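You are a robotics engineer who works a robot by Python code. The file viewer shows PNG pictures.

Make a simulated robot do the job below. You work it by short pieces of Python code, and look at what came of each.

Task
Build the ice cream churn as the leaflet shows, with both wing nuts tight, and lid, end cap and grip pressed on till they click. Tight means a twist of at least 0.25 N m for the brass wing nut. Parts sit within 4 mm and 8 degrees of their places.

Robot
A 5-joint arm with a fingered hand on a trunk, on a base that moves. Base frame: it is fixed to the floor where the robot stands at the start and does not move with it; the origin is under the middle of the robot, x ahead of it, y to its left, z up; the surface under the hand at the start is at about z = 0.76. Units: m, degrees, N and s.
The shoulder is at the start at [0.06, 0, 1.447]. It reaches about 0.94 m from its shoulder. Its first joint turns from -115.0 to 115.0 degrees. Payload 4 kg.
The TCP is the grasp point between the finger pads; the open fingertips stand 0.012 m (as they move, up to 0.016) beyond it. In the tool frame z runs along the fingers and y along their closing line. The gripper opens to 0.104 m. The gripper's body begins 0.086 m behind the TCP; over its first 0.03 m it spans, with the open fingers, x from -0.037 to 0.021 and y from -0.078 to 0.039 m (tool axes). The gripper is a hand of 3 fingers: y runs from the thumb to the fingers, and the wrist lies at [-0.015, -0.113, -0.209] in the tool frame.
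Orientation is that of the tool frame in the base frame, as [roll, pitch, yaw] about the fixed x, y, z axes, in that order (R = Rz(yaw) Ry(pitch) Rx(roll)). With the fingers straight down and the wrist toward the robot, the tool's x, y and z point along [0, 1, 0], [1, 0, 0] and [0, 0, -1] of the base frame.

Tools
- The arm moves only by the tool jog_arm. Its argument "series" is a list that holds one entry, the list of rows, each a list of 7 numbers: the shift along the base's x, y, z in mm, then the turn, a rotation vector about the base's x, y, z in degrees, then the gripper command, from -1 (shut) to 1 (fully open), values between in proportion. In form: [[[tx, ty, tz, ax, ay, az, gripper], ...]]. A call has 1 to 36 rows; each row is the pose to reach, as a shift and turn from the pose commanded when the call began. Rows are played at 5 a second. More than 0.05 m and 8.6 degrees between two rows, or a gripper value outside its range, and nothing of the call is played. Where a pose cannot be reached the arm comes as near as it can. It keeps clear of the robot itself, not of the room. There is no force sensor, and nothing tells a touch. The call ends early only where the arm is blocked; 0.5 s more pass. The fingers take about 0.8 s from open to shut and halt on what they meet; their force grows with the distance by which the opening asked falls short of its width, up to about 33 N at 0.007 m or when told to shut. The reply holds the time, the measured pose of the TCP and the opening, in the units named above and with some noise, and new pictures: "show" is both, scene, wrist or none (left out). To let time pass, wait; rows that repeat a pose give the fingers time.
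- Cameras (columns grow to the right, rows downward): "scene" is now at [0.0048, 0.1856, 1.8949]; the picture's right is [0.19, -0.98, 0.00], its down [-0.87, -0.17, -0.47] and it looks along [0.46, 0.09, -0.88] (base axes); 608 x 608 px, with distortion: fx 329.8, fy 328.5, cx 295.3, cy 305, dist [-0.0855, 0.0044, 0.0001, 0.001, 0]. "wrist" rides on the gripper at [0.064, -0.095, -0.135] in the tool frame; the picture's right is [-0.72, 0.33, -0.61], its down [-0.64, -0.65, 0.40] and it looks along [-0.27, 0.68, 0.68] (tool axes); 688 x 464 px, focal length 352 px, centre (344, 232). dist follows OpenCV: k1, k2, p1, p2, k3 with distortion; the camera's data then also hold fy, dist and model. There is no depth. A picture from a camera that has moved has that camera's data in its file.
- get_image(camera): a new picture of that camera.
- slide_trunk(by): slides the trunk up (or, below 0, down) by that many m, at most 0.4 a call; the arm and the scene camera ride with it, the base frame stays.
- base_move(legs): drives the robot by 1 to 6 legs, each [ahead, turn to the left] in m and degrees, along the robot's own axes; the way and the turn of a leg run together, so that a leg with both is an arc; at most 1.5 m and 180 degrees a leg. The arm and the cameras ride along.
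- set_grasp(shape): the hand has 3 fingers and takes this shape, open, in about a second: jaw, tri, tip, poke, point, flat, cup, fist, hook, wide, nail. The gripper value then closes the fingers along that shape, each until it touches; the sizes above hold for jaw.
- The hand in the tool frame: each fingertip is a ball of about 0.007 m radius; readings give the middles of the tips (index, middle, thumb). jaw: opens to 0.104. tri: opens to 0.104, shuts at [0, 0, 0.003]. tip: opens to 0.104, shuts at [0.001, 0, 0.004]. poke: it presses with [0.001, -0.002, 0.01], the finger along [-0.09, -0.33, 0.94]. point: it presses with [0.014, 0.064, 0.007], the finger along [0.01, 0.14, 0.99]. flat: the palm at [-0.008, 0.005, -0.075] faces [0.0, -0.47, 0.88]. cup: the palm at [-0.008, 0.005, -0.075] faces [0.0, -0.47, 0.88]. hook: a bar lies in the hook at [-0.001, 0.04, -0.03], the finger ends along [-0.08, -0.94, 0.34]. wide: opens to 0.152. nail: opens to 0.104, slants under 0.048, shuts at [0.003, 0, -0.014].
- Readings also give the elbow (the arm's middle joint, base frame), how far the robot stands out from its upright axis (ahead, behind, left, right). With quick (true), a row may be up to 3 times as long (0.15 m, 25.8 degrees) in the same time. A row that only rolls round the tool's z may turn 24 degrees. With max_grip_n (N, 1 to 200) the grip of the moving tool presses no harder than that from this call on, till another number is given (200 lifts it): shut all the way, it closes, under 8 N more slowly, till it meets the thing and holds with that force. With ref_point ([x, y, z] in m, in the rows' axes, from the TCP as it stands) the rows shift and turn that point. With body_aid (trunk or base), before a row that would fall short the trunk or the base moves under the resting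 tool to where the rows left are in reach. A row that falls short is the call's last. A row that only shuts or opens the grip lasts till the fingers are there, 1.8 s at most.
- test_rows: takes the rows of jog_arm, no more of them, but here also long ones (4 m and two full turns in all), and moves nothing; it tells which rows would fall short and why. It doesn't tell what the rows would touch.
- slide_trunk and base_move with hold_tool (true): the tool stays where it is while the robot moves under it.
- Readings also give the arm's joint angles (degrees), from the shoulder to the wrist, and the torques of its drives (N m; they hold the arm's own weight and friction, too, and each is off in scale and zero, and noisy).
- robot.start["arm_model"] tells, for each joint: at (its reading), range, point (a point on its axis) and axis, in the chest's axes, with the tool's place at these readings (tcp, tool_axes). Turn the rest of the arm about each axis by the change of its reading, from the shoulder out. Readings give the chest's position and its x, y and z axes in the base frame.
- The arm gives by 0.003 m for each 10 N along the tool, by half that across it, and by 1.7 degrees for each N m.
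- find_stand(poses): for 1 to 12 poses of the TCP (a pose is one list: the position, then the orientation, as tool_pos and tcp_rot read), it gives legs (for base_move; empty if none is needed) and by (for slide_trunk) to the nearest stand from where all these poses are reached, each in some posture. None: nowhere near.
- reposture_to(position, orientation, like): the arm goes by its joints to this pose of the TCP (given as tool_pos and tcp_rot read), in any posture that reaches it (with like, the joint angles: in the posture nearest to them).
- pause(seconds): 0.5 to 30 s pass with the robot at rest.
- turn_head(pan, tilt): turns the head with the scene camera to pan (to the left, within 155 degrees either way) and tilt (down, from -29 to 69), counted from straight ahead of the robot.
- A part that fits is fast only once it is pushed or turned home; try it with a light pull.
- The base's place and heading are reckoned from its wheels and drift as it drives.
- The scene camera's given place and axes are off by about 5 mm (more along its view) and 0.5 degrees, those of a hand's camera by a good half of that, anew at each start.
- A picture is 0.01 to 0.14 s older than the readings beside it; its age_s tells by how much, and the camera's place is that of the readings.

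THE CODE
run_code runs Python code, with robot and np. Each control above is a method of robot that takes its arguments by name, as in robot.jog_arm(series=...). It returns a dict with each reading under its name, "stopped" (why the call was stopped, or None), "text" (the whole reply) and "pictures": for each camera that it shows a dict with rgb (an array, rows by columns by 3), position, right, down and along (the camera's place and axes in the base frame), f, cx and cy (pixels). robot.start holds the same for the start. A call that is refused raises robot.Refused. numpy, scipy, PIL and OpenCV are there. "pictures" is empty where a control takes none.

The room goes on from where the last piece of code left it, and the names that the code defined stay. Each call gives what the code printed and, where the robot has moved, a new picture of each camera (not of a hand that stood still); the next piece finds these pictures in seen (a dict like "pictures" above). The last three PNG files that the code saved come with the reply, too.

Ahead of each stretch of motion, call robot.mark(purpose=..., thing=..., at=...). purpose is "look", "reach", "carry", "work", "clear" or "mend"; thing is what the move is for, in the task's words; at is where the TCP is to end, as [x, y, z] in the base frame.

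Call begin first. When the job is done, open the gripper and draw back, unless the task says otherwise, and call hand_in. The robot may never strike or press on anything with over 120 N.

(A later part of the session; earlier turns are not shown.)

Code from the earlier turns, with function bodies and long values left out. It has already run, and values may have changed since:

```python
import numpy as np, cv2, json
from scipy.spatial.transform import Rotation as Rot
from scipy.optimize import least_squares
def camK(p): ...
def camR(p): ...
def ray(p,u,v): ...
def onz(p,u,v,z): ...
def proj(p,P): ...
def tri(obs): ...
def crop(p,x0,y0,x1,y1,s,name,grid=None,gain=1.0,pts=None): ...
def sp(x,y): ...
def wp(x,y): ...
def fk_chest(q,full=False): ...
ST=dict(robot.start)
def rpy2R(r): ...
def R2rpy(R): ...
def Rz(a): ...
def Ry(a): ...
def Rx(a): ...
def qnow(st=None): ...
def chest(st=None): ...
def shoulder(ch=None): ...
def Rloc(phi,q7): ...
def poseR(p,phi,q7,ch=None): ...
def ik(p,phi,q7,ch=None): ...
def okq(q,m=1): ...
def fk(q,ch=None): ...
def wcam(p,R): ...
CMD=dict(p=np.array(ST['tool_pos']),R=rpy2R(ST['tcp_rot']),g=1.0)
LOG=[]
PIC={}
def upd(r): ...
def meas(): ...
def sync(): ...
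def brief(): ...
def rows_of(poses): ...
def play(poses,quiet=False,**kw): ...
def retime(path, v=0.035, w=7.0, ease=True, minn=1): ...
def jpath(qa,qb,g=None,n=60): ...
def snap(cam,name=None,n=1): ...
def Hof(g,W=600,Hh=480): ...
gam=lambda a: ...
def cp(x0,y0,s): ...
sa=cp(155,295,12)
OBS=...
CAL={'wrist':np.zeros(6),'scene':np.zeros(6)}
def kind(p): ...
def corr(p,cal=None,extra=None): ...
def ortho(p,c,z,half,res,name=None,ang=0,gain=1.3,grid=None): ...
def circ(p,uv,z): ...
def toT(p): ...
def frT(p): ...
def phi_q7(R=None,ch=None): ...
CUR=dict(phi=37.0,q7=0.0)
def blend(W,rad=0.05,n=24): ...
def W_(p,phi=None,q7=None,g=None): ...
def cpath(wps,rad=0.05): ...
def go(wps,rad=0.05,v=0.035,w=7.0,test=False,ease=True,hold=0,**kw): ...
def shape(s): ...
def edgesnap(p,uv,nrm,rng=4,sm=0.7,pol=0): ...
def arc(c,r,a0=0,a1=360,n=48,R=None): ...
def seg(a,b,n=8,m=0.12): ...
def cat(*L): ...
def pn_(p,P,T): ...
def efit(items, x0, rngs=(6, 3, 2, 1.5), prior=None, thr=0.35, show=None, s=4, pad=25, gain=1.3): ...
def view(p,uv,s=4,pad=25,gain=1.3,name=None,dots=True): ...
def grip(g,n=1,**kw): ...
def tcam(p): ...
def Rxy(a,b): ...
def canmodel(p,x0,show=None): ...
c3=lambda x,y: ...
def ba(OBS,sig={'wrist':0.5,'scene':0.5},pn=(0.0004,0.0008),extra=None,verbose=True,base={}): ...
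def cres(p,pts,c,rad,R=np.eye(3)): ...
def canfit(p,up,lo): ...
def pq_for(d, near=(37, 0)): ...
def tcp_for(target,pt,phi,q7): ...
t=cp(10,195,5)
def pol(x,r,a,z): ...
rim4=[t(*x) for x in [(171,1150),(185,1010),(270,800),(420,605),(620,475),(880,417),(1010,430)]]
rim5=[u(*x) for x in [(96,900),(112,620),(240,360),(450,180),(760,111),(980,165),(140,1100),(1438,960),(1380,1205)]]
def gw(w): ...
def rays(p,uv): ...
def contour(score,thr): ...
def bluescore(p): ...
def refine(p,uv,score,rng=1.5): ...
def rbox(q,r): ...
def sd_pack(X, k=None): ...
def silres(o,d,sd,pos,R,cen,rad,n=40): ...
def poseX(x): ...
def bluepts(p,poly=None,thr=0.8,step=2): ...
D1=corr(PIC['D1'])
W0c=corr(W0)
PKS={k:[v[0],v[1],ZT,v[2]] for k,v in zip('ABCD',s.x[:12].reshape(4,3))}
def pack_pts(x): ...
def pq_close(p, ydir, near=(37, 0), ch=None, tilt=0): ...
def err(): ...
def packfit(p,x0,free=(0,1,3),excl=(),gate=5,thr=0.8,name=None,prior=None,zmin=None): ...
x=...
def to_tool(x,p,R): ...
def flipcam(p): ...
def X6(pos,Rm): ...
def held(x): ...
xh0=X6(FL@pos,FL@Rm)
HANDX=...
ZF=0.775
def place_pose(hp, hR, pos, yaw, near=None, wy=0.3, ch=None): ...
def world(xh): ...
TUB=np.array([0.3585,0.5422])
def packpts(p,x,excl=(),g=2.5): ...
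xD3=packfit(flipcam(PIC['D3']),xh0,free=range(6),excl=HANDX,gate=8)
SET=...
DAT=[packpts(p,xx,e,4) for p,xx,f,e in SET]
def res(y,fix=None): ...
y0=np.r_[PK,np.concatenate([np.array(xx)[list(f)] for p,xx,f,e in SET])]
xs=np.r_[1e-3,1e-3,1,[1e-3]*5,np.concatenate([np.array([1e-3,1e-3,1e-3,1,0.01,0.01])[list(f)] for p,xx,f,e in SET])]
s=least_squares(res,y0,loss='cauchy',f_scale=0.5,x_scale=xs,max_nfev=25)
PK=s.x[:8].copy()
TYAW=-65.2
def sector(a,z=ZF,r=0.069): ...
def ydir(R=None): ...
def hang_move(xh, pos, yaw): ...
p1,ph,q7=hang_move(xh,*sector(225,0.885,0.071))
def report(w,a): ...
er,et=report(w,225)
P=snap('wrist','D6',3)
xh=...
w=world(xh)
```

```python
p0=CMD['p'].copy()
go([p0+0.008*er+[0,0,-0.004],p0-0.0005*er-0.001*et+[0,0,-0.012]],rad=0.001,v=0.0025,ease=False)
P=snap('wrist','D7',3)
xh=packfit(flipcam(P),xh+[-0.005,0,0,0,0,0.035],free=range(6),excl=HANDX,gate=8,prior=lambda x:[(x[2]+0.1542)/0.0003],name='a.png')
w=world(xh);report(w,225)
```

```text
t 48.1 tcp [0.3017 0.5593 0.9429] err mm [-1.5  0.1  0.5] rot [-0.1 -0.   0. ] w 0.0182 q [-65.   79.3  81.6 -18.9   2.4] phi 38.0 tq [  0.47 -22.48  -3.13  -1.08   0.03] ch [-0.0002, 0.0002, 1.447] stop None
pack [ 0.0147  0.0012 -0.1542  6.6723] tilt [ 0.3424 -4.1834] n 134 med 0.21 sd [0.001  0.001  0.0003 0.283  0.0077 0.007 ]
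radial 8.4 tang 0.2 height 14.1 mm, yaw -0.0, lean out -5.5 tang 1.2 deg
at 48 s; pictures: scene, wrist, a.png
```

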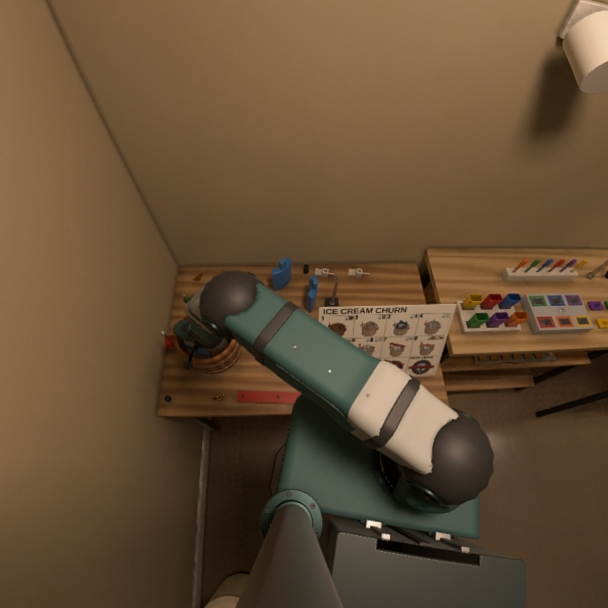

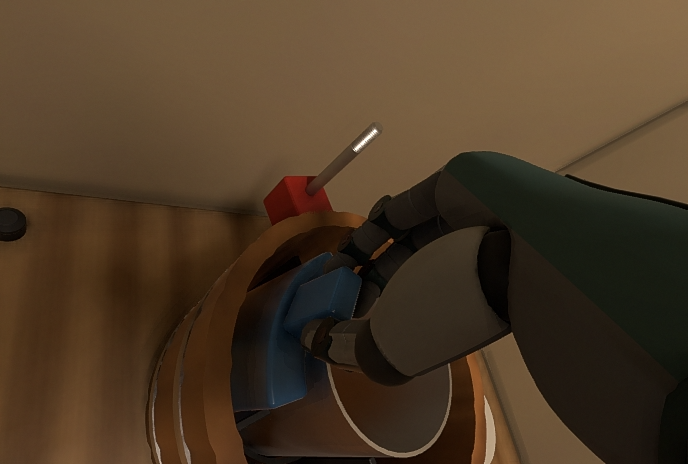

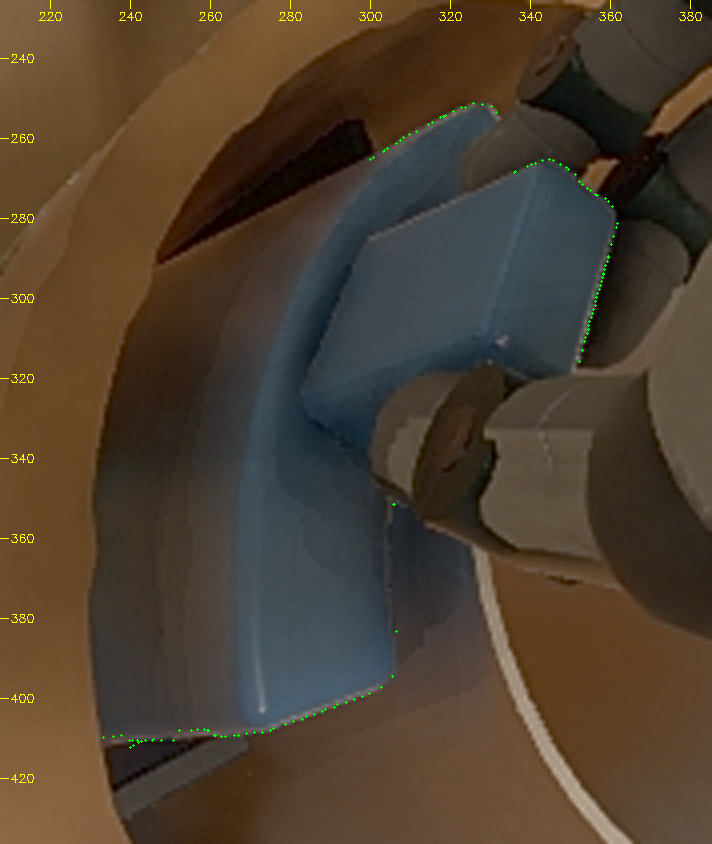

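```python
robot.mark(purpose='mend',thing='ice pack',at=[0.298,0.564,0.93])
go([CMD['p']-0.0035*er+[0,0,-0.008]],v=0.004,ease=False)
grip(gw(0.046),quiet=True)
go([CMD['p']+0.004*er+[0,0,0.035]],v=0.02)
shape('tip')
P=snap('wrist','D8',3)
xw=packfit(corr(P),[*sector(225,r=0.074)[0],159.8],free=(0,1,3),gate=8,name='a.png');report(xw,225)
crop(P,160,130,560,464,3,'b.png',grid=20,gain=2,pts=proj(corr(P),pack_pts(xw)));
```

```text
t 49.2 tcp [0.3048 0.5592 0.9341] err mm [-1.7  1.2 -0.3] rot [-0.2 -0.1  0.4] w 0.0183 q [-64.8  80.9  79.9 -18.8   2.1] phi 38.0 tq [  1.42 -21.7   -3.12  -1.03  -0.01] ch [-0.0003, 0.0003, 1.447] stop None
t 51.7 tcp [0.3029 0.5602 0.9691] err mm [ 0.2  0.8 -0.3] rot [-0.  -0.1 -0. ] w 0.0469 q [-64.9  75.1  85.2 -18.3   2.3] phi 38.0 tq [  0.45 -19.83  -2.67  -0.74  -0.03] ch [-0.0002, 0.0002, 1.447] stop None
tip 0.0931 [[0.001, 0.0579, 0.0034], [-0.0092, -0.0046, -0.0431], [0.0002, -0.0582, 0.0022]]
pack [  0.2909   0.5698   0.775  153.6147] tilt [0. 0.] n 129 med 0.34 sd [0.0001 0.0002 0.309 ]
radial 4.0 tang -2.6 height 0.0 mm, yaw -6.2, lean out 0.0 tang 0.0 deg
at 54 s; pictures: scene, wrist, a.png, b.png
```

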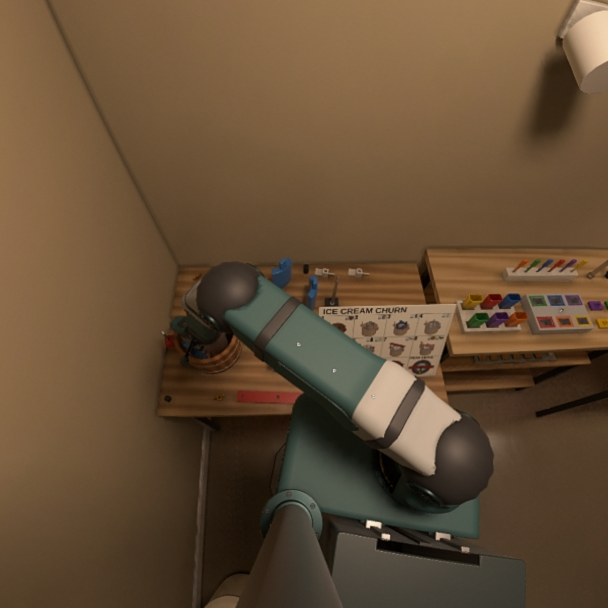

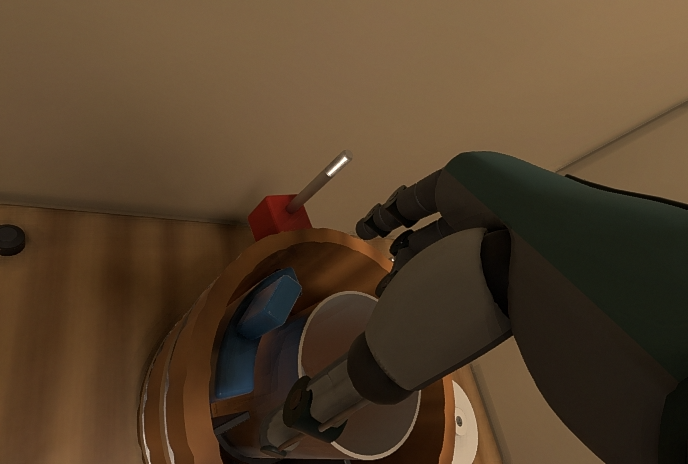

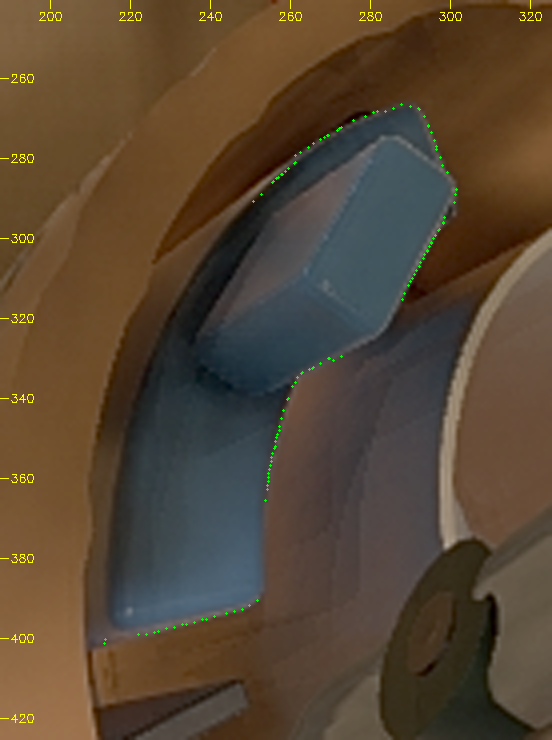

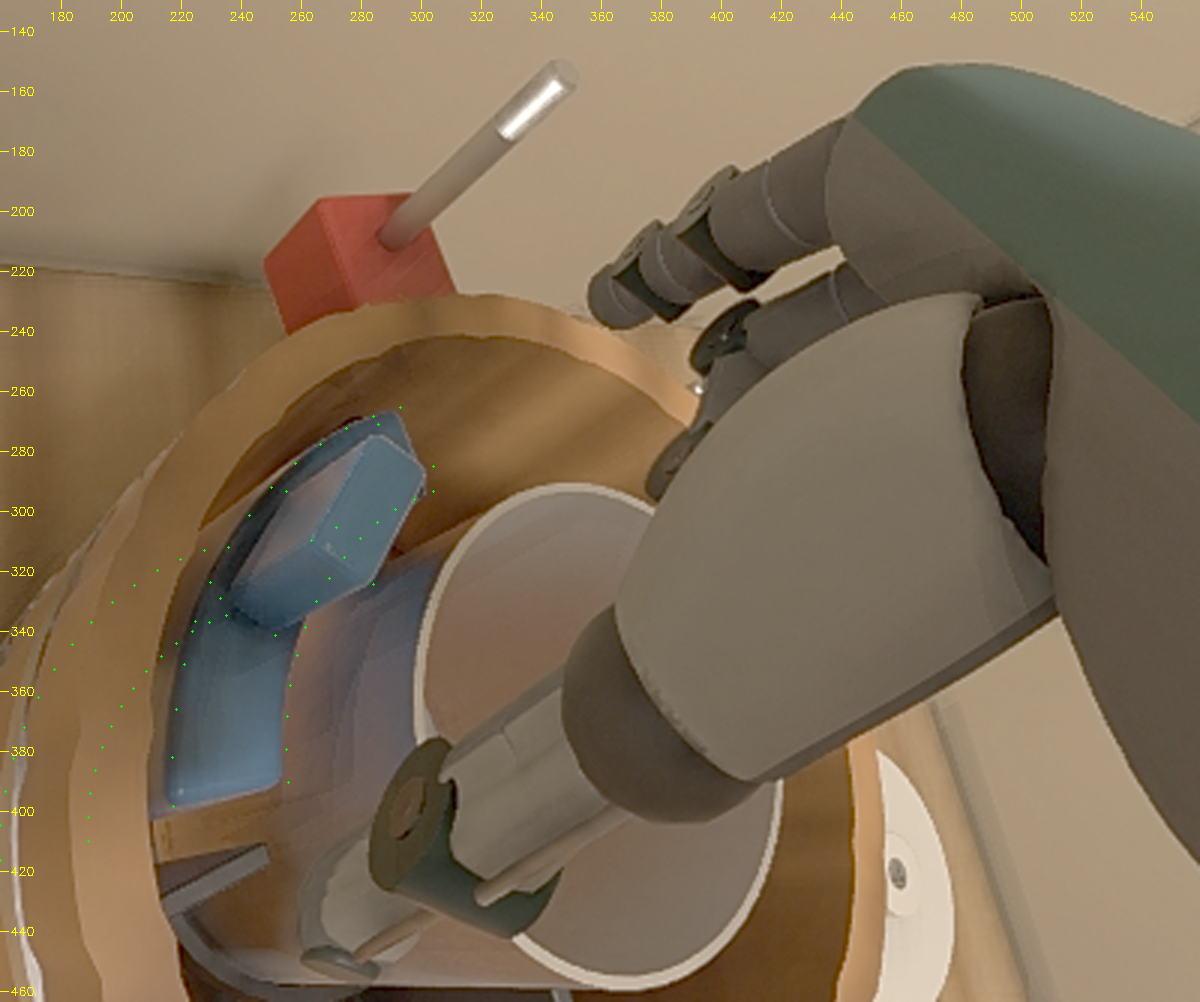

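```python
P=corr(PIC['D8']);u=cp(160,130,3)
print('can',circ(P,[u(*x) for x in[(414,690),(440,570),(500,505),(575,483),(650,503),(781,800),(740,935),(620,990),(520,945)]],0.925))
def pack_grip(x,off=-0.0025,depth=0.014):
    pos,Rm=poseX(x);return pos+Rm@[off,0,PK[7]-depth]
G=pack_grip(xw);GP=np.array([0.0006,0,0.003])
ph,q7=pq_close(G,xw[3]-90+2);p1=tcp_for(G,GP,ph,q7);print(ph,q7,p1)
go([W_(p1+[0,0,0.03],ph,q7,gw(0.05)),W_(p1,g=gw(0.044))],rad=0.01,v=0.012,hold=1)
p,R=meas();print('tab in tool',R.T@(G-p),ST['fingertips'])
P=snap('wrist','D9',2)
xw2=packfit(corr(P),xw,free=(0,1,3),gate=4,name='a.png');report(xw2,225);print('tab in tool',R.T@(pack_grip(xw2)-p))
```

```text
can (array([0.359 , 0.5406, 0.0503]), array([-0. ,  0.4, -0.4, -0.3,  0.6, -0.8,  0.8, -0. , -0.3]))
36.99987417894629 0.7713891713080316 [0.2937 0.5685 0.93  ]
t 57.3 tcp [0.2932 0.5697 0.9294] err mm [-0.5  1.2 -0.6] rot [-0.   0.2 -0.1] w 0.0376 q [-66.2  81.9  77.3 -16.2   1. ] phi 37.0 tq [  0.63 -21.14  -2.64  -0.77   0.01] ch [-0.0003, 0.0, 1.447] stop None
tab in tool [-0.0004 -0.0009  0.0024] [[0.0008, 0.0231, 0.0044], [-0.0082, -0.0045, -0.0483], [0.0001, -0.0263, 0.0018]]
pack [  0.2896   0.5685   0.775  154.5981] tilt [0. 0.] n 78 med 0.51 sd [0.0003 0.0002 0.5065]
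radial 4.8 tang -0.9 height 0.0 mm, yaw -5.2, lean out 0.0 tang 0.0 deg
tab in tool [ 0.0003 -0.0026  0.0024]
at 57 s; pictures: scene, wrist, a.png
```

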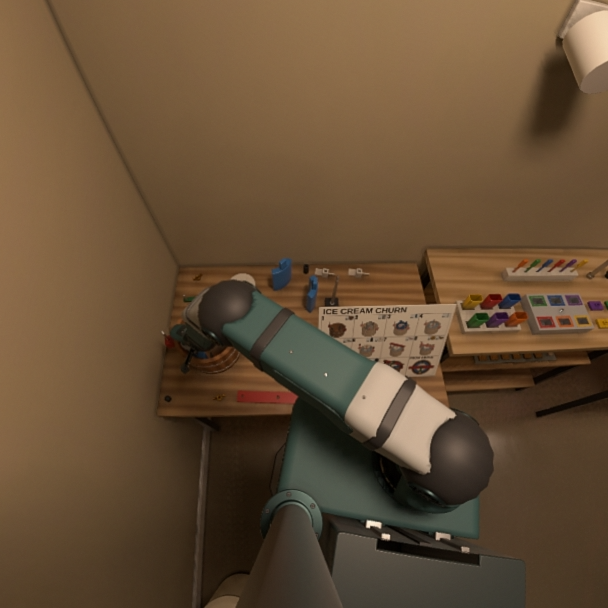

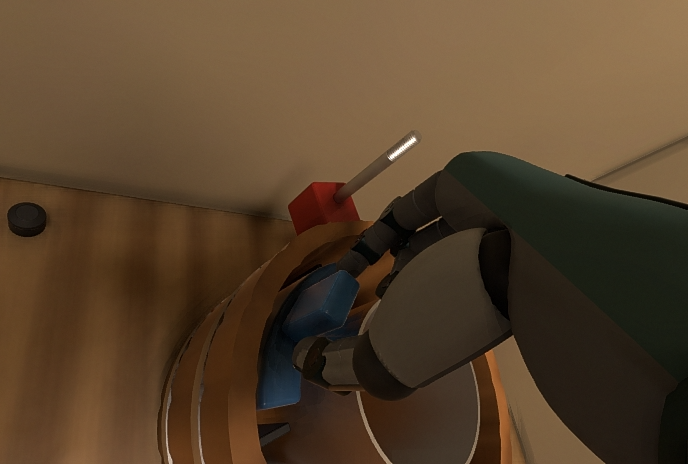

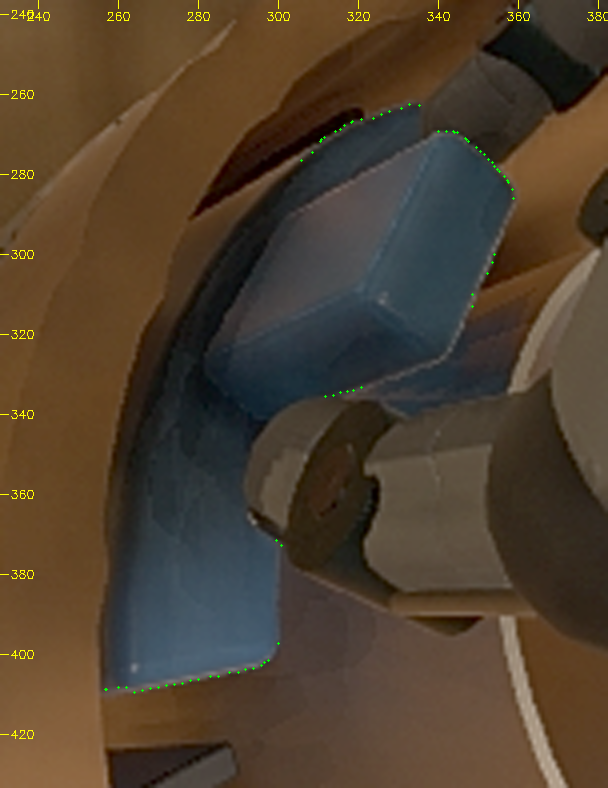

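```python
for L in LOG:
    if 'joint angles' not in L: continue
    p,R=fk(qnow(L),chest(L));print(L['clock'],np.round((np.array(L['tool_pos'])-p)*1e3,1),np.round(Rot.from_matrix(rpy2R(L['tcp_rot'])@R.T).as_rotvec(degrees=True),2),L['chest axes'][2],L['robot x, y, heading'])
for n in ('C4','D4','D8','D9'):
    P=PIC[n];st=P['st'];c=wcam(np.array(st['tool_pos']),rpy2R(st['tcp_rot']));print(n,(P['position']-c['position'])*1e3,Rot.from_matrix(camR(P).T@camR(c)).as_rotvec(degrees=True))
```

```text
1.6 [ 0.3 -0.2  0.4] [-0.03 -0.1   0.02] [0.0001, 0.0, 1.0] [-0.0012, -0.0011, -0.0]
3.3 [ 1.1  1.2 -0.1] [-0.07  0.02 -0.03] [0.0, 0.0002, 1.0] [-0.0012, -0.0011, -0.0]
4.2 [ 0.8  1.4 -0.4] [-0.07  0.02  0.07] [0.0, 0.0001, 1.0] [-0.0012, -0.0011, -0.0]
7.4 [-0.2  0.3  0.6] [-0.11  0.02 -0.11] [0.0, 0.0001, 1.0] [-0.0012, -0.0011, -0.0]
9.1 [-0.1  1.2 -0. ] [-0.13  0.02 -0.05] [0.0001, 0.0001, 1.0] [-0.0012, -0.0011, -0.0]
10.6 [0.4 1.3 1.4] [ 0.01 -0.    0.03] [0.0, 0.0, 1.0] [-0.0012, -0.0011, -0.0]
11.8 [1.4 0.8 1.2] [-0.05 -0.09 -0.05] [0.0004, 0.0, 1.0] [-0.0012, -0.0011, -0.0]
19.8 [0.3 0.8 1.1] [ 0.02 -0.06 -0.09] [0.0002, 0.0005, 1.0] [-0.0012, -0.0011, -0.0]
22.1 [ 0.5  0.3 -0. ] [-0.01 -0.06 -0.11] [0.0001, 0.0005, 1.0] [-0.0012, -0.0011, -0.0]
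23.5 [1.5 0.6 1.2] [-0.04 -0.11 -0.03] [-0.0001, -0.0002, 1.0] [-0.0012, -0.0011, -0.0]
25.0 [1.5 1.4 0. ] [-0.04 -0.11 -0.04] [0.0, 0.0003, 1.0] [-0.0012, -0.0011, -0.0]
30.2 [0.3 1.4 0.6] [-0.01  0.   -0.01] [-0.0001, 0.0002, 1.0] [-0.0012, -0.0011, -0.0]
31.5 [-0.7  1.9 -0.6] [-0.04  0.12  0.06] [0.0001, 0.0001, 1.0] [-0.0012, -0.0011, -0.0]
33.0 [-0.1  1.7  0.2] [-0.03  0.02  0.06] [0.0002, 0.0001, 1.0] [-0.0012, -0.0011, -0.0]
34.4 [-0.7  0.9  0. ] [ 0.02  0.13 -0.03] [0.0004, 0.0001, 1.0] [-0.0012, -0.0011, -0.0]
40.6 [ 1.7 -0.4 -0.4] [-0.22  0.12  0.11] [0.0001, 0.0004, 1.0] [-0.0012, -0.0011, -0.0]
42.7 [-0.2  1.3 -1. ] [-0.05 -0.13  0.06] [0.0001, 0.0004, 1.0] [-0.0012, -0.0011, -0.0]
45.8 [0.2 0.4 0.8] [-0.03 -0.08 -0.01] [0.0001, 0.0005, 1.0] [-0.0012, -0.0011, -0.0]
48.1 [-0.6 -0.1 -0.9] [-0.12 -0.03 -0.01] [0.0001, 0.0004, 1.0] [-0.0012, -0.0011, -0.0]
49.2 [ 0.1 -0.4 -0.4] [-0.08  0.05 -0.05] [0.0, 0.0005, 1.0] [-0.0012, -0.0011, -0.0]
50.5 [ 1.2 -0.9  0.7] [-0.08  0.04 -0.04] [-0.0001, 0.0001, 1.0] [-0.0012, -0.0011, -0.0]
51.7 [-0.7  0.8 -1.2] [ 0.   -0.02  0.01] [0.0, 0.0004, 1.0] [-0.0012, -0.0011, -0.0]
52.6 [-0.4  1.  -0.7] [-0.02 -0.07  0.09] [0.0, 0.0003, 1.0] [-0.0012, -0.0011, -0.0]
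57.3 [-0.6  0.  -1.3] [-0.1   0.04  0.09] [0.0, 0.0003, 1.0] [-0.0012, -0.0011, -0.0]
C4 [ 0.7626 -0.9601  0.5997] [ 0.0847 -0.1083  0.1658]
D4 [-1.5735  0.4985  1.9429] [ 0.2446 -0.2081 -0.1677]
D8 [ 1.3073 -0.3159  1.6755] [ 0.1307 -0.0819 -0.1567]
D9 [ 0.0894 -1.0191  2.2832] [-0.0703 -0.0901 -0.1054]
at 57 s; pictures: none, as the robot has not moved
```

```python
PIC['W0']['st']={k:v for k,v in robot.start.items() if k not in('pictures','text')}
WN=[n for n in PIC if kind(PIC[n])=='wrist' and n!='L2b']
Ls=[L for L in LOG if 'joint angles' in L]
bias_t=np.mean([rpy2R(L['tcp_rot']).T@(np.array(L['tool_pos'])-fk(qnow(L),chest(L))[0]) for L in Ls],0)
bias_r=np.mean([Rot.from_matrix(fk(qnow(L),chest(L))[1].T@rpy2R(L['tcp_rot'])).as_rotvec() for L in Ls],0);print(bias_t,np.degrees(bias_r))
def fk2(st):
    A=np.array(st['chest axes']).T;U,_,Vt=np.linalg.svd(A);A=U@Vt;p,R=fk_chest(qnow(st));R=A@R
    return np.array(st['chest position'])+A@p+R@bias_t,R@Rot.from_rotvec(bias_r).as_matrix()
def rmean(Rs,w=None): return Rot.from_matrix(Rs).mean(weights=w).as_matrix()
bias_t+=np.mean([rpy2R(L['tcp_rot']).T@(np.array(L['tool_pos'])-fk2(L)[0]) for L in Ls],0)
bias_r+=np.mean([Rot.from_matrix(fk2(L)[1].T@rpy2R(L['tcp_rot'])).as_rotvec() for L in Ls],0)
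print(np.std([np.array(L['tool_pos'])-fk2(L)[0] for L in Ls],0),np.mean([np.array(L['tool_pos'])-fk2(L)[0] for L in Ls],0))
def meas(st=None):
    st=st or ST;p,R=fk2(st);return (p+st['tool_pos'])/2,rmean([R,rpy2R(st['tcp_rot'])])
cps=[];crs=[]
for n in WN:
    p,R=meas(PIC[n]['st']);cps.append(R.T@(PIC[n]['position']-p));crs.append(camR(PIC[n])@R)
print(np.mean(cps,0),np.std(cps,0),np.degrees(np.std([Rot.from_matrix(c@rmean(crs).T).as_rotvec() for c in crs],0)))
CAMP=np.mean(cps,0);CAMR=rmean(crs)
def fuse(P):
    if kind(P)!='wrist' or 'tp' in P: return P
    p,R=meas(P['st']);Rc=camR(P).T@CAMR;R=rmean([R,Rc],[3,1]);p=0.7*p+0.3*(P['position']-Rc@CAMP)
    c=wcam(p,R);P.update(position=c['position'],right=c['right'],down=c['down'],along=c['along'],tp=p,tR=R);return P
for n in WN: fuse(PIC[n])
_snap=snap
def snap(cam,name=None,n=2): return fuse(_snap(cam,name,n))
d1=cp(0,60,3)
OBS['p3a'].append(('D1',*d1(903,587)));OBS['p3b'].append(('D1',*d1(946,627)))
OBS['studL']=[('C4',*t(741,108)),('C5',*cp(135,35,7)(722,134)),('D5',*cp(60,160,4)(921,204)),('D8',*cp(160,130,3)(563,73)),('S1',*sa(82,432))]
OBS['div270']=[('C4',*t(484,1187)),('C5',*cp(60,160,4)(459,985)),('C6',*cp(60,130,4)(510,1078)),('D4',*cp(60,160,4)(413,1046)),('D5',*cp(60,160,4)(605,1057)),('D8',*cp(160,130,3)(266,853))]
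OBS['lidhole']+=[('D4',*cp(60,160,4)(1211,1185)),('D8',*cp(160,130,3)(898,873))]
for k in('tbl2','g12','g13'): OBS.pop(k,None)
cal,XP=ba(OBS,verbose=['studL','div270','lidhole','studRtop','p3a','p3e','washer','p1hole','barL'])
```

```text
[ 0.0005  0.0004 -0.    ] [ 0.0213 -0.0467 -0.0008]
[0.0008 0.0007 0.0007] [ 0.0002  0.0002 -0.    ]
[ 0.0644 -0.0951 -0.1352] [0.0007 0.0006 0.0007] [0.0722 0.0548 0.0691]
wrist [-0.0023 -0.001  -0.0004 -0.0008 -0.0017 -0.0027] [0.0006 0.0006 0.0015 0.0024 0.0023 0.0015]
scene [ 0.0019 -0.      0.0009 -0.0093  0.0049 -0.0049] [0.0039 0.0043 0.0025 0.0037 0.0035 0.0033]
{'C1': [-0.3, -0.1, -0.3, 0.1, -0.6, 0.0], 'C2': [0.1, -0.1, 0.1, 0.0, 0.2, 0.1], 'C3': [0.2, 0.0, 0.1, -0.1, 0.3, 0.0], 'C4': [-0.0, 0.1, 0.1, -0.0, 0.0, -0.1], 'C5': [-0.2, 0.0, 0.3, 0.0, -0.0, -0.1], 'C6': [-0.2, 0.0, -0.1, -0.0, -0.1, 0.0], 'D1': [-0.1, 0.1, -0.0, -0.2, -0.1, -0.0], 'D4': [-0.2, 0.1, -0.1, -0.2, -0.3, 0.2], 'D5': [0.3, -0.1, -0.1, 0.0, 0.2, 0.1], 'D8': [0.4, -0.1, -0.0, 0.2, 0.3, -0.2], 'L1': [-0.0, -0.3, 0.1, 0.3, 0.0, 0.1], 'L2': [0.0, 0.2, 0.0, -0.2, 0.0, -0.2], 'S1': [0.0, -0.0, 0.0, -0.1, 0.0, -0.0], 'W0': [0.0, 0.1, -0.1, -0.1, 0.0, -0.1]}
[array([0. , 0.2]), array([ 0.2, -0.4]), array([ 0. , -0.6]), array([-0.4,  0.9])]
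washer [0.474  0.2594 0.7669] [('W0', 0.1, -0.2), ('L1', -0.1, 0.3), ('S1', 0.0, -0.4)]
barL [0.2045 0.3998 0.7657] [('W0', 0.0, -0.0), ('S1', -0.0, 0.2)]
p1hole [0.4427 0.3255 0.7929] [('L1', 0.0, -0.0), ('S1', -0.0, 0.0)]
lidhole [0.625  0.5142 0.7869] [('W0', 0.2, 0.0), ('S1', 0.0, 0.3), ('D4', -0.1, 0.1), ('D8', 0.1, -0.2)]
studRtop [0.4038 0.4314 0.9825] [('W0', -0.0, -0.0), ('S1', 0.1, -0.1)]
p3a [0.7811 0.0767 0.7934] [('C1', -0.2, 0.1), ('C2', 0.1, 0.1), ('C3', -0.0, -0.1), ('D1', -0.0, -0.0)]
p3e [0.7596 0.0538 0.7628] [('C1', 0.3, 0.1), ('C2', 0.0, -0.0), ('C3', -0.3, -0.0)]
studL [0.3061 0.6503 0.9816] [('C4', -0.2, 0.4), ('C5', -0.2, 0.2), ('D5', 1.0, -0.4), ('D8', 0.1, -0.2), ('S1', -0.2, 0.2)]
div270 [0.3047 0.5176 0.8695] [('C4', 0.2, -0.2), ('C5', 0.1, -0.2), ('C6', -0.1, 0.0), ('D4', -0.2, 0.0), ('D5', -0.2, 0.2), ('D8', 0.2, 0.2)]
at 57 s; pictures: none, as the robot has not moved
```

```python
CAL.update(cal)
C4=corr(PIC['C4']);C5=corr(PIC['C5']);C6=corr(PIC['C6']);D4=corr(PIC['D4']);D8=corr(PIC['D8']);u=cp(60,160,4);u8=cp(160,130,3)
canpts=[(D4,[u(*x) for x in[(549,1010),(585,1125),(660,1200),(850,1190),(935,1100),(968,970)]]),(D8,[u8(*x) for x in[(414,690),(440,570),(500,505),(575,483),(650,503),(781,800),(740,935),(620,990),(520,945)]]),(corr(PIC['D5']),[u(*x) for x in[(757,1005),(810,1115),(900,1185),(1000,1205),(1110,1160),(1180,1050),(1198,930)]])]
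s=least_squares(lambda x:np.concatenate([cres(p,q,x[:3],0.05) for p,q in canpts]),[0.358,0.542,0.925]);print('can',s.x,np.round(s.fun,1))
rims=[(C4,rim4),(C5,rim5),(D4,[u(*x) for x in[(274,1100),(290,960),(335,800),(420,690),(540,595),(1055,830),(1067,980),(1045,1140)]]),(D8,[u8(*x) for x in[(150,750),(180,580),(290,400),(460,336),(620,362),(855,800),(850,950)]])]
s=least_squares(lambda x:np.concatenate([cres(p,q,x[:3],x[3]) for p,q in rims]),[0.358,0.542,0.91,0.093]);print('tub',s.x,np.round(s.fun,1))
mid=(XP['studL']+XP['studRtop'])/2;dv=XP['studRtop']-XP['studL'];print(mid,np.linalg.norm(dv),np.degrees(np.arctan2(dv[1],dv[0])))
xw=packfit(D8,xw,free=(0,1,3),gate=4);xw2=packfit(corr(PIC['D9']),xw,free=(0,1,3),gate=4)
p,R=PIC['D9']['tp'],PIC['D9']['tR'];print('tab in tool',R.T@(pack_grip(xw2)-p),R.T@(pack_grip(xw)-p))
```

```text
can [0.3575 0.5408 0.9242] [-0.6 -1.7 -1.9 -0.4  1.3  0.7  0.9  1.3 -0.2 -0.4  0.4 -1.2  1.3  0.6  0.5  0.8  0.4 -0.5 -0.1  1.1  0.6 -0.3]
tub [0.3568 0.5418 0.9093 0.0935] [ 0.5  0.5 -0.4 -0.  -0.4 -0.5 -0.4  1.   1.2 -0.1 -0.6 -0.8 -1.7  1.3 -1.6 -1.  -1.1 -1.8  0.6 -0.6 -0.6  1.7  0.4  1.7 -0.5 -0.8  0.7 -1.4  4.6 -0.3  0.4]
[0.3549 0.5408 0.982 ] 0.23960682840877826 -65.95573189143157
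pack [  0.2887   0.5693   0.775  153.7945] tilt [0. 0.] n 127 med 0.32 sd [0.0001 0.0002 0.3099]
pack [  0.2874   0.569    0.775  153.7863] tilt [0. 0.] n 74 med 0.35 sd [0.0002 0.0001 0.4245]
tab in tool [ 0.0024 -0.003   0.0032] [ 0.0013 -0.0021  0.0032]
at 57 s; pictures: none, as the robot has not moved
```

```python
TUB=np.array([0.3565,0.5413]);TYAW=-65.6
go([CMD['p']+CMD['R']@[0.001,-0.001,0]],ease=False,quiet=True)
grip(-1,max_grip_n=12);print(ST['fingertips'])
xw=(xw+xw2)/2;pos,yaw=sector(225,ZF+0.005,0.070)
dp=pos-xw[:3];ph,q7=pq_close(CMD['p']+dp,ydir(CMD['R'])+3.5)
go([CMD['p']+[0,0,0.005],W_(CMD['p']+dp,ph,q7)],rad=0.002,v=0.003,w=1.5,ease=False,hold=1);print(ST['fingertips'])
P=snap('wrist','D10',3)
x6=packfit(corr(P),[*pos,yaw-2],free=range(6),gate=7,prior=lambda x:[(x[2]-0.780)/0.001,x[4]/0.05,x[5]/0.05],name='a.png');report(x6,225)
crop(P,220,220,420,464,5,'b.png',grid=20,gain=2,pts=proj(corr(P),pack_pts(x6)));
```

```text
t 59.8 tcp [0.2934 0.5686 0.9297] err mm [ 1.   0.6 -0.3] rot [-0.1  0.1 -0.2] w 0.0265 q [-66.2  81.9  77.6 -16.4   1. ] phi 36.9 tq [  0.21 -21.26  -2.45  -0.71  -0.02] ch [-0.0002, 0.0001, 1.447] stop None
[[0.0009, 0.0186, 0.0033], [-0.0092, -0.004, -0.052], [0.0002, -0.0196, 0.0014]]
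t 61.2 tcp [0.2942 0.5648 0.9352] err mm [-1.1  0.   0.2] rot [-0.2 -0.   0.2] w 0.0261 q [-66.2  80.7  79.1 -16.8  -3.9] phi 37.0 tq [  0.59 -22.2   -3.23  -0.96  -0.02] ch [-0.0002, 0.0003, 1.447] stop None
[[0.0009, 0.0186, 0.0033], [-0.0088, -0.0031, -0.058], [0.0008, -0.0186, 0.0019]]
pack [  0.2864   0.5636   0.7798 158.461 ] tilt [-0.3588  1.1606] n 120 med 0.34 sd [0.0013 0.0008 0.0006 0.4144 0.0066 0.0084]
radial 4.5 tang 3.8 height 4.8 mm, yaw -0.9, lean out -1.0 tang -0.7 deg
at 61 s; pictures: scene, wrist, a.png, b.png
```

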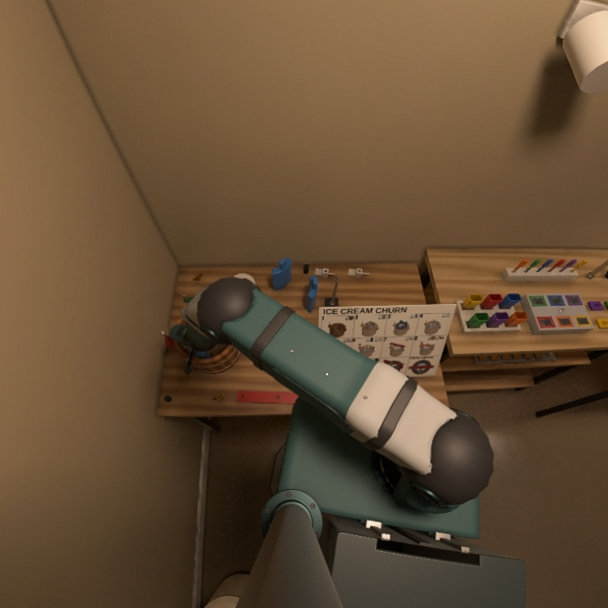

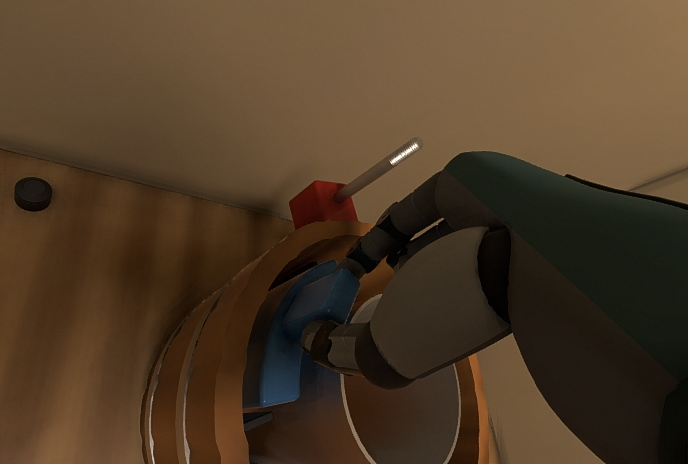

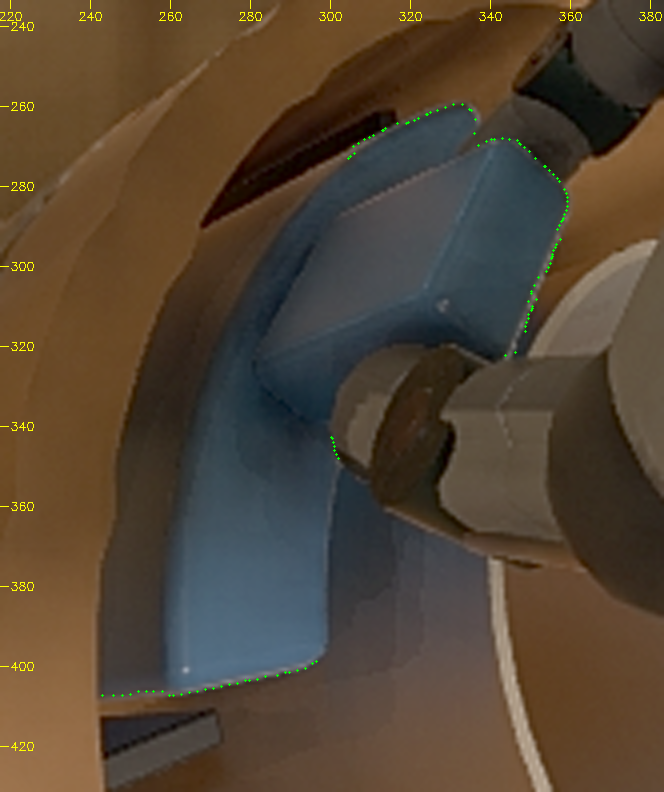

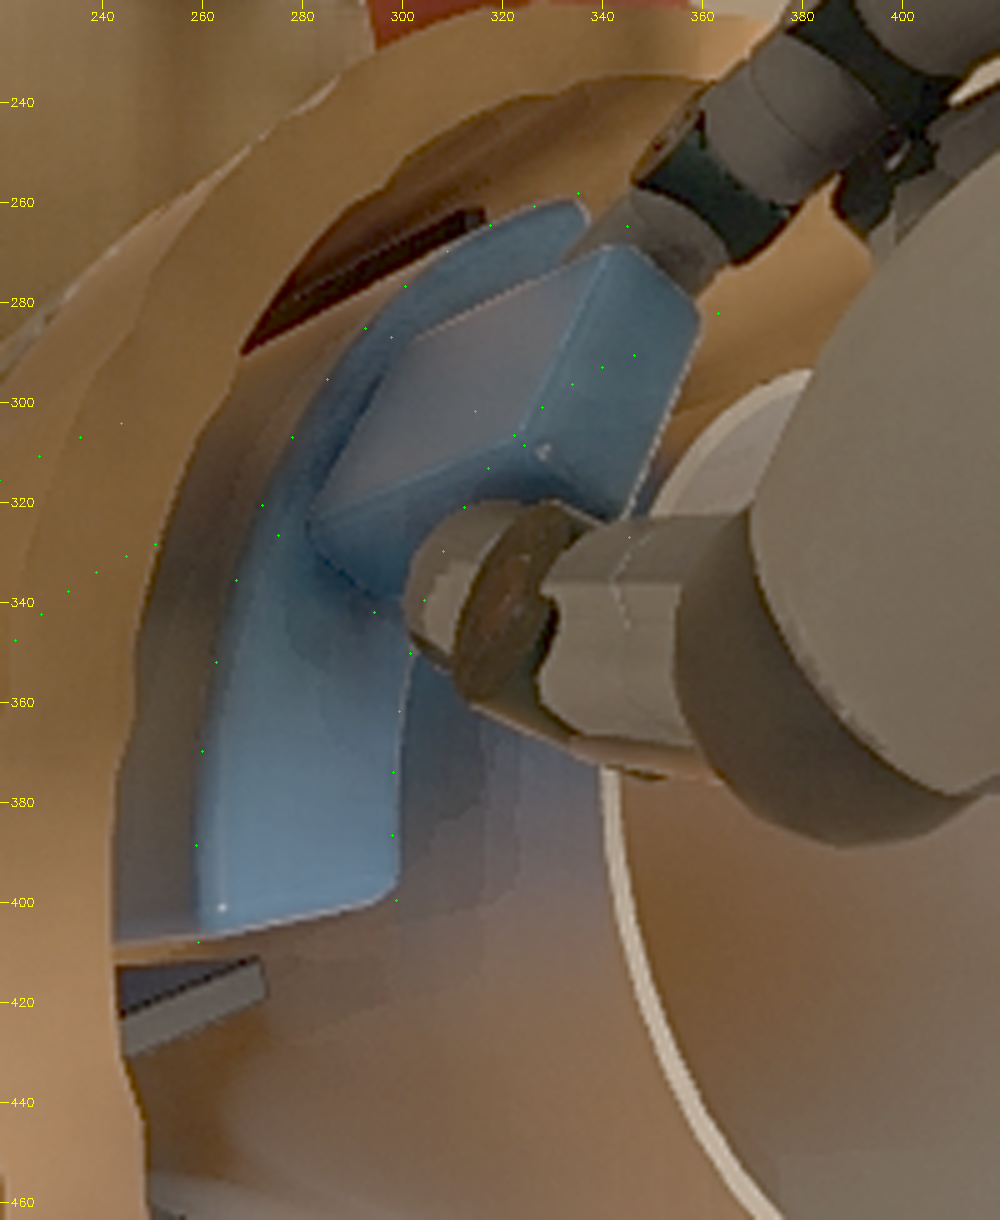

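```python
go([CMD['p']-0.004*er-0.0025*et,CMD['p']-0.004*er-0.0025*et+[0,0,-0.0055]],rad=0.001,v=0.003,ease=False,hold=1)
robot.mark(purpose='clear',thing='ice pack',at=[0.30,0.565,0.97])
grip(gw(0.048),quiet=True)
go([CMD['p']+[0,0,0.045]],v=0.025)
P=snap('wrist','D11',3)
xw=packfit(corr(P),[*sector(225)[0],159.4],free=(0,1,3),gate=6,name='a.png');report(xw,225)
crop(P,160,200,440,464,4,'b.png',grid=20,gain=2,pts=proj(corr(P),np.vstack([pack_pts([*sector(225)[0],159.4]),arc([*TUB,0.9245],0.05)[0],arc([*TUB,0.9095],0.0935)[0]])));
```

```text
t 62.5 tcp [0.2985 0.5662 0.9308] err mm [-1.4  0.4  1.3] rot [-0.2  0.1  0.1] w 0.0261 q [-65.9  81.8  77.5 -16.2  -3.7] phi 36.9 tq [  0.53 -21.55  -3.56  -1.02  -0.04] ch [-0.0002, 0.0001, 1.447] stop None
t 64.9 tcp [0.2988 0.566  0.9752] err mm [-1.2  0.2  0.7] rot [-0.2  0.   0.1] w 0.0479 q [-65.9  74.6  84.  -15.5  -3.8] phi 36.9 tq [  0.04 -19.83  -3.2   -0.62   0.01] ch [-0.0003, 0.0001, 1.447] stop None
pack [  0.2932   0.5667   0.775  156.7581] tilt [0. 0.] n 111 med 0.18 sd [0.0001 0.0001 0.2823]
radial -0.8 tang -1.5 height 0.0 mm, yaw -2.6, lean out 0.0 tang 0.0 deg
at 65 s; pictures: scene, wrist, a.png, b.png
```

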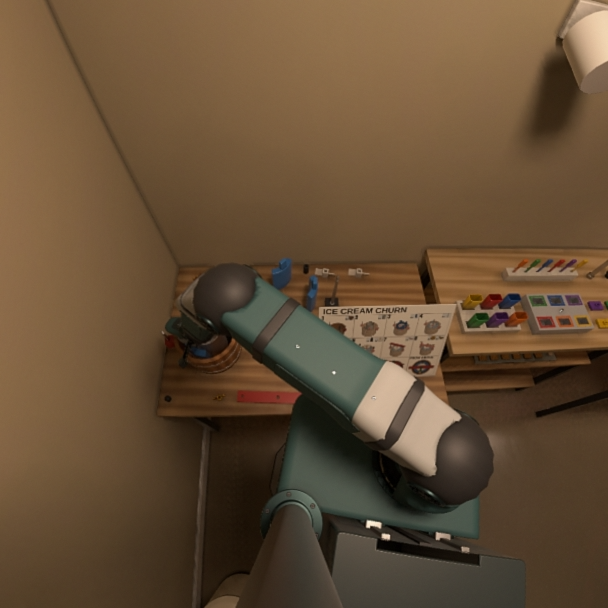

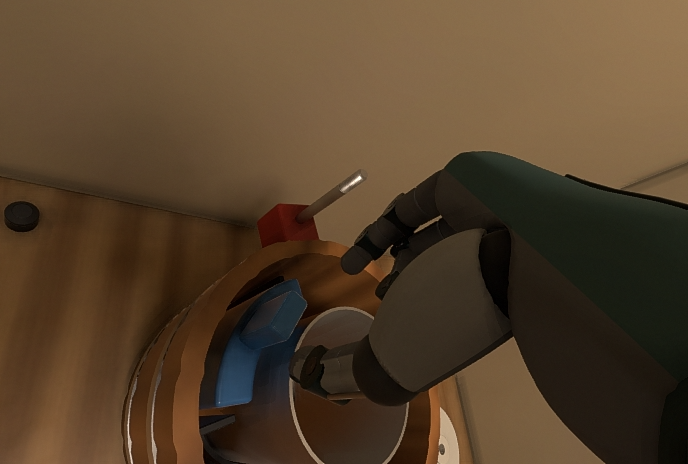

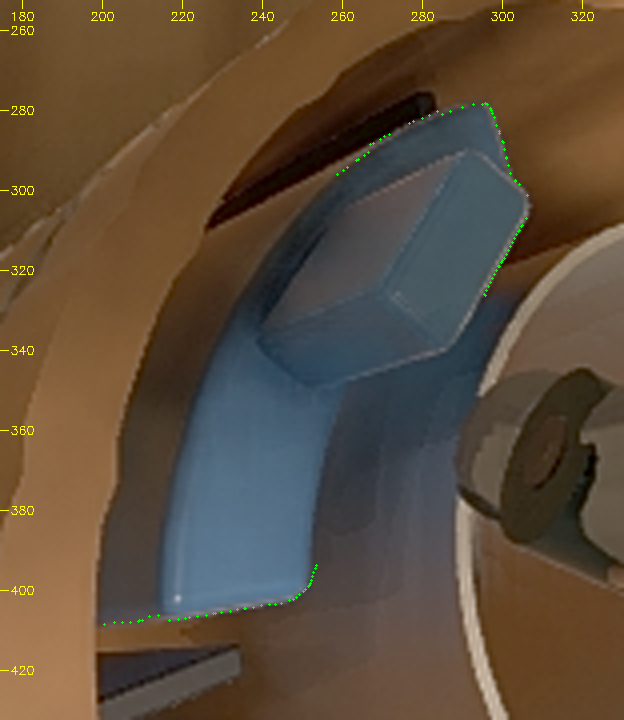

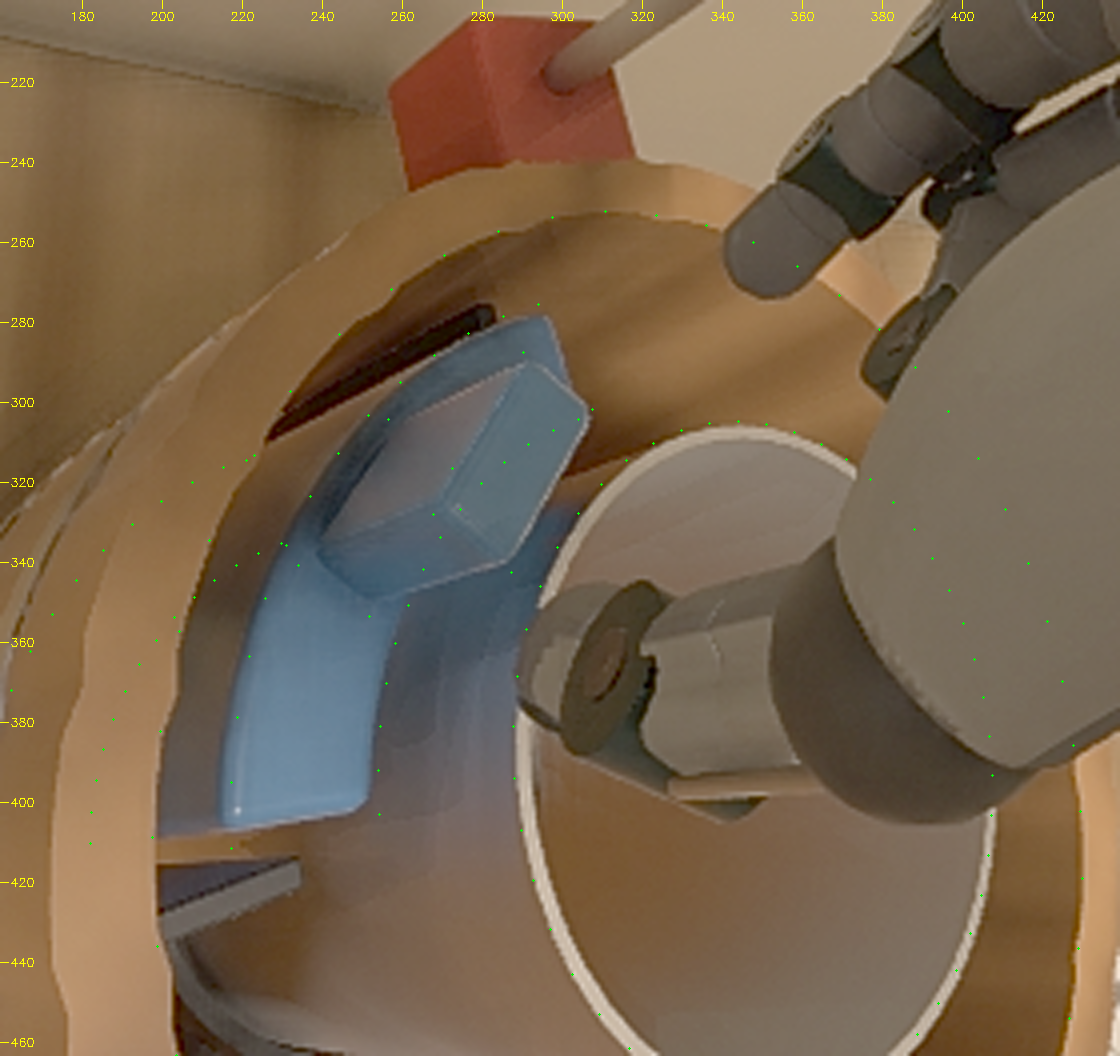

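```python
crop(PIC['D2'],20,130,300,400,5,'a.png',grid=10,gain=1.7);crop(PIC['D1'],60,205,220,370,8,'b.png',grid=10,gain=1.7);crop(PIC['D3'],60,195,230,360,8,'c.png',grid=10,gain=1.7);
```

```text
at 65 s; pictures: a.png, b.png, c.png
```

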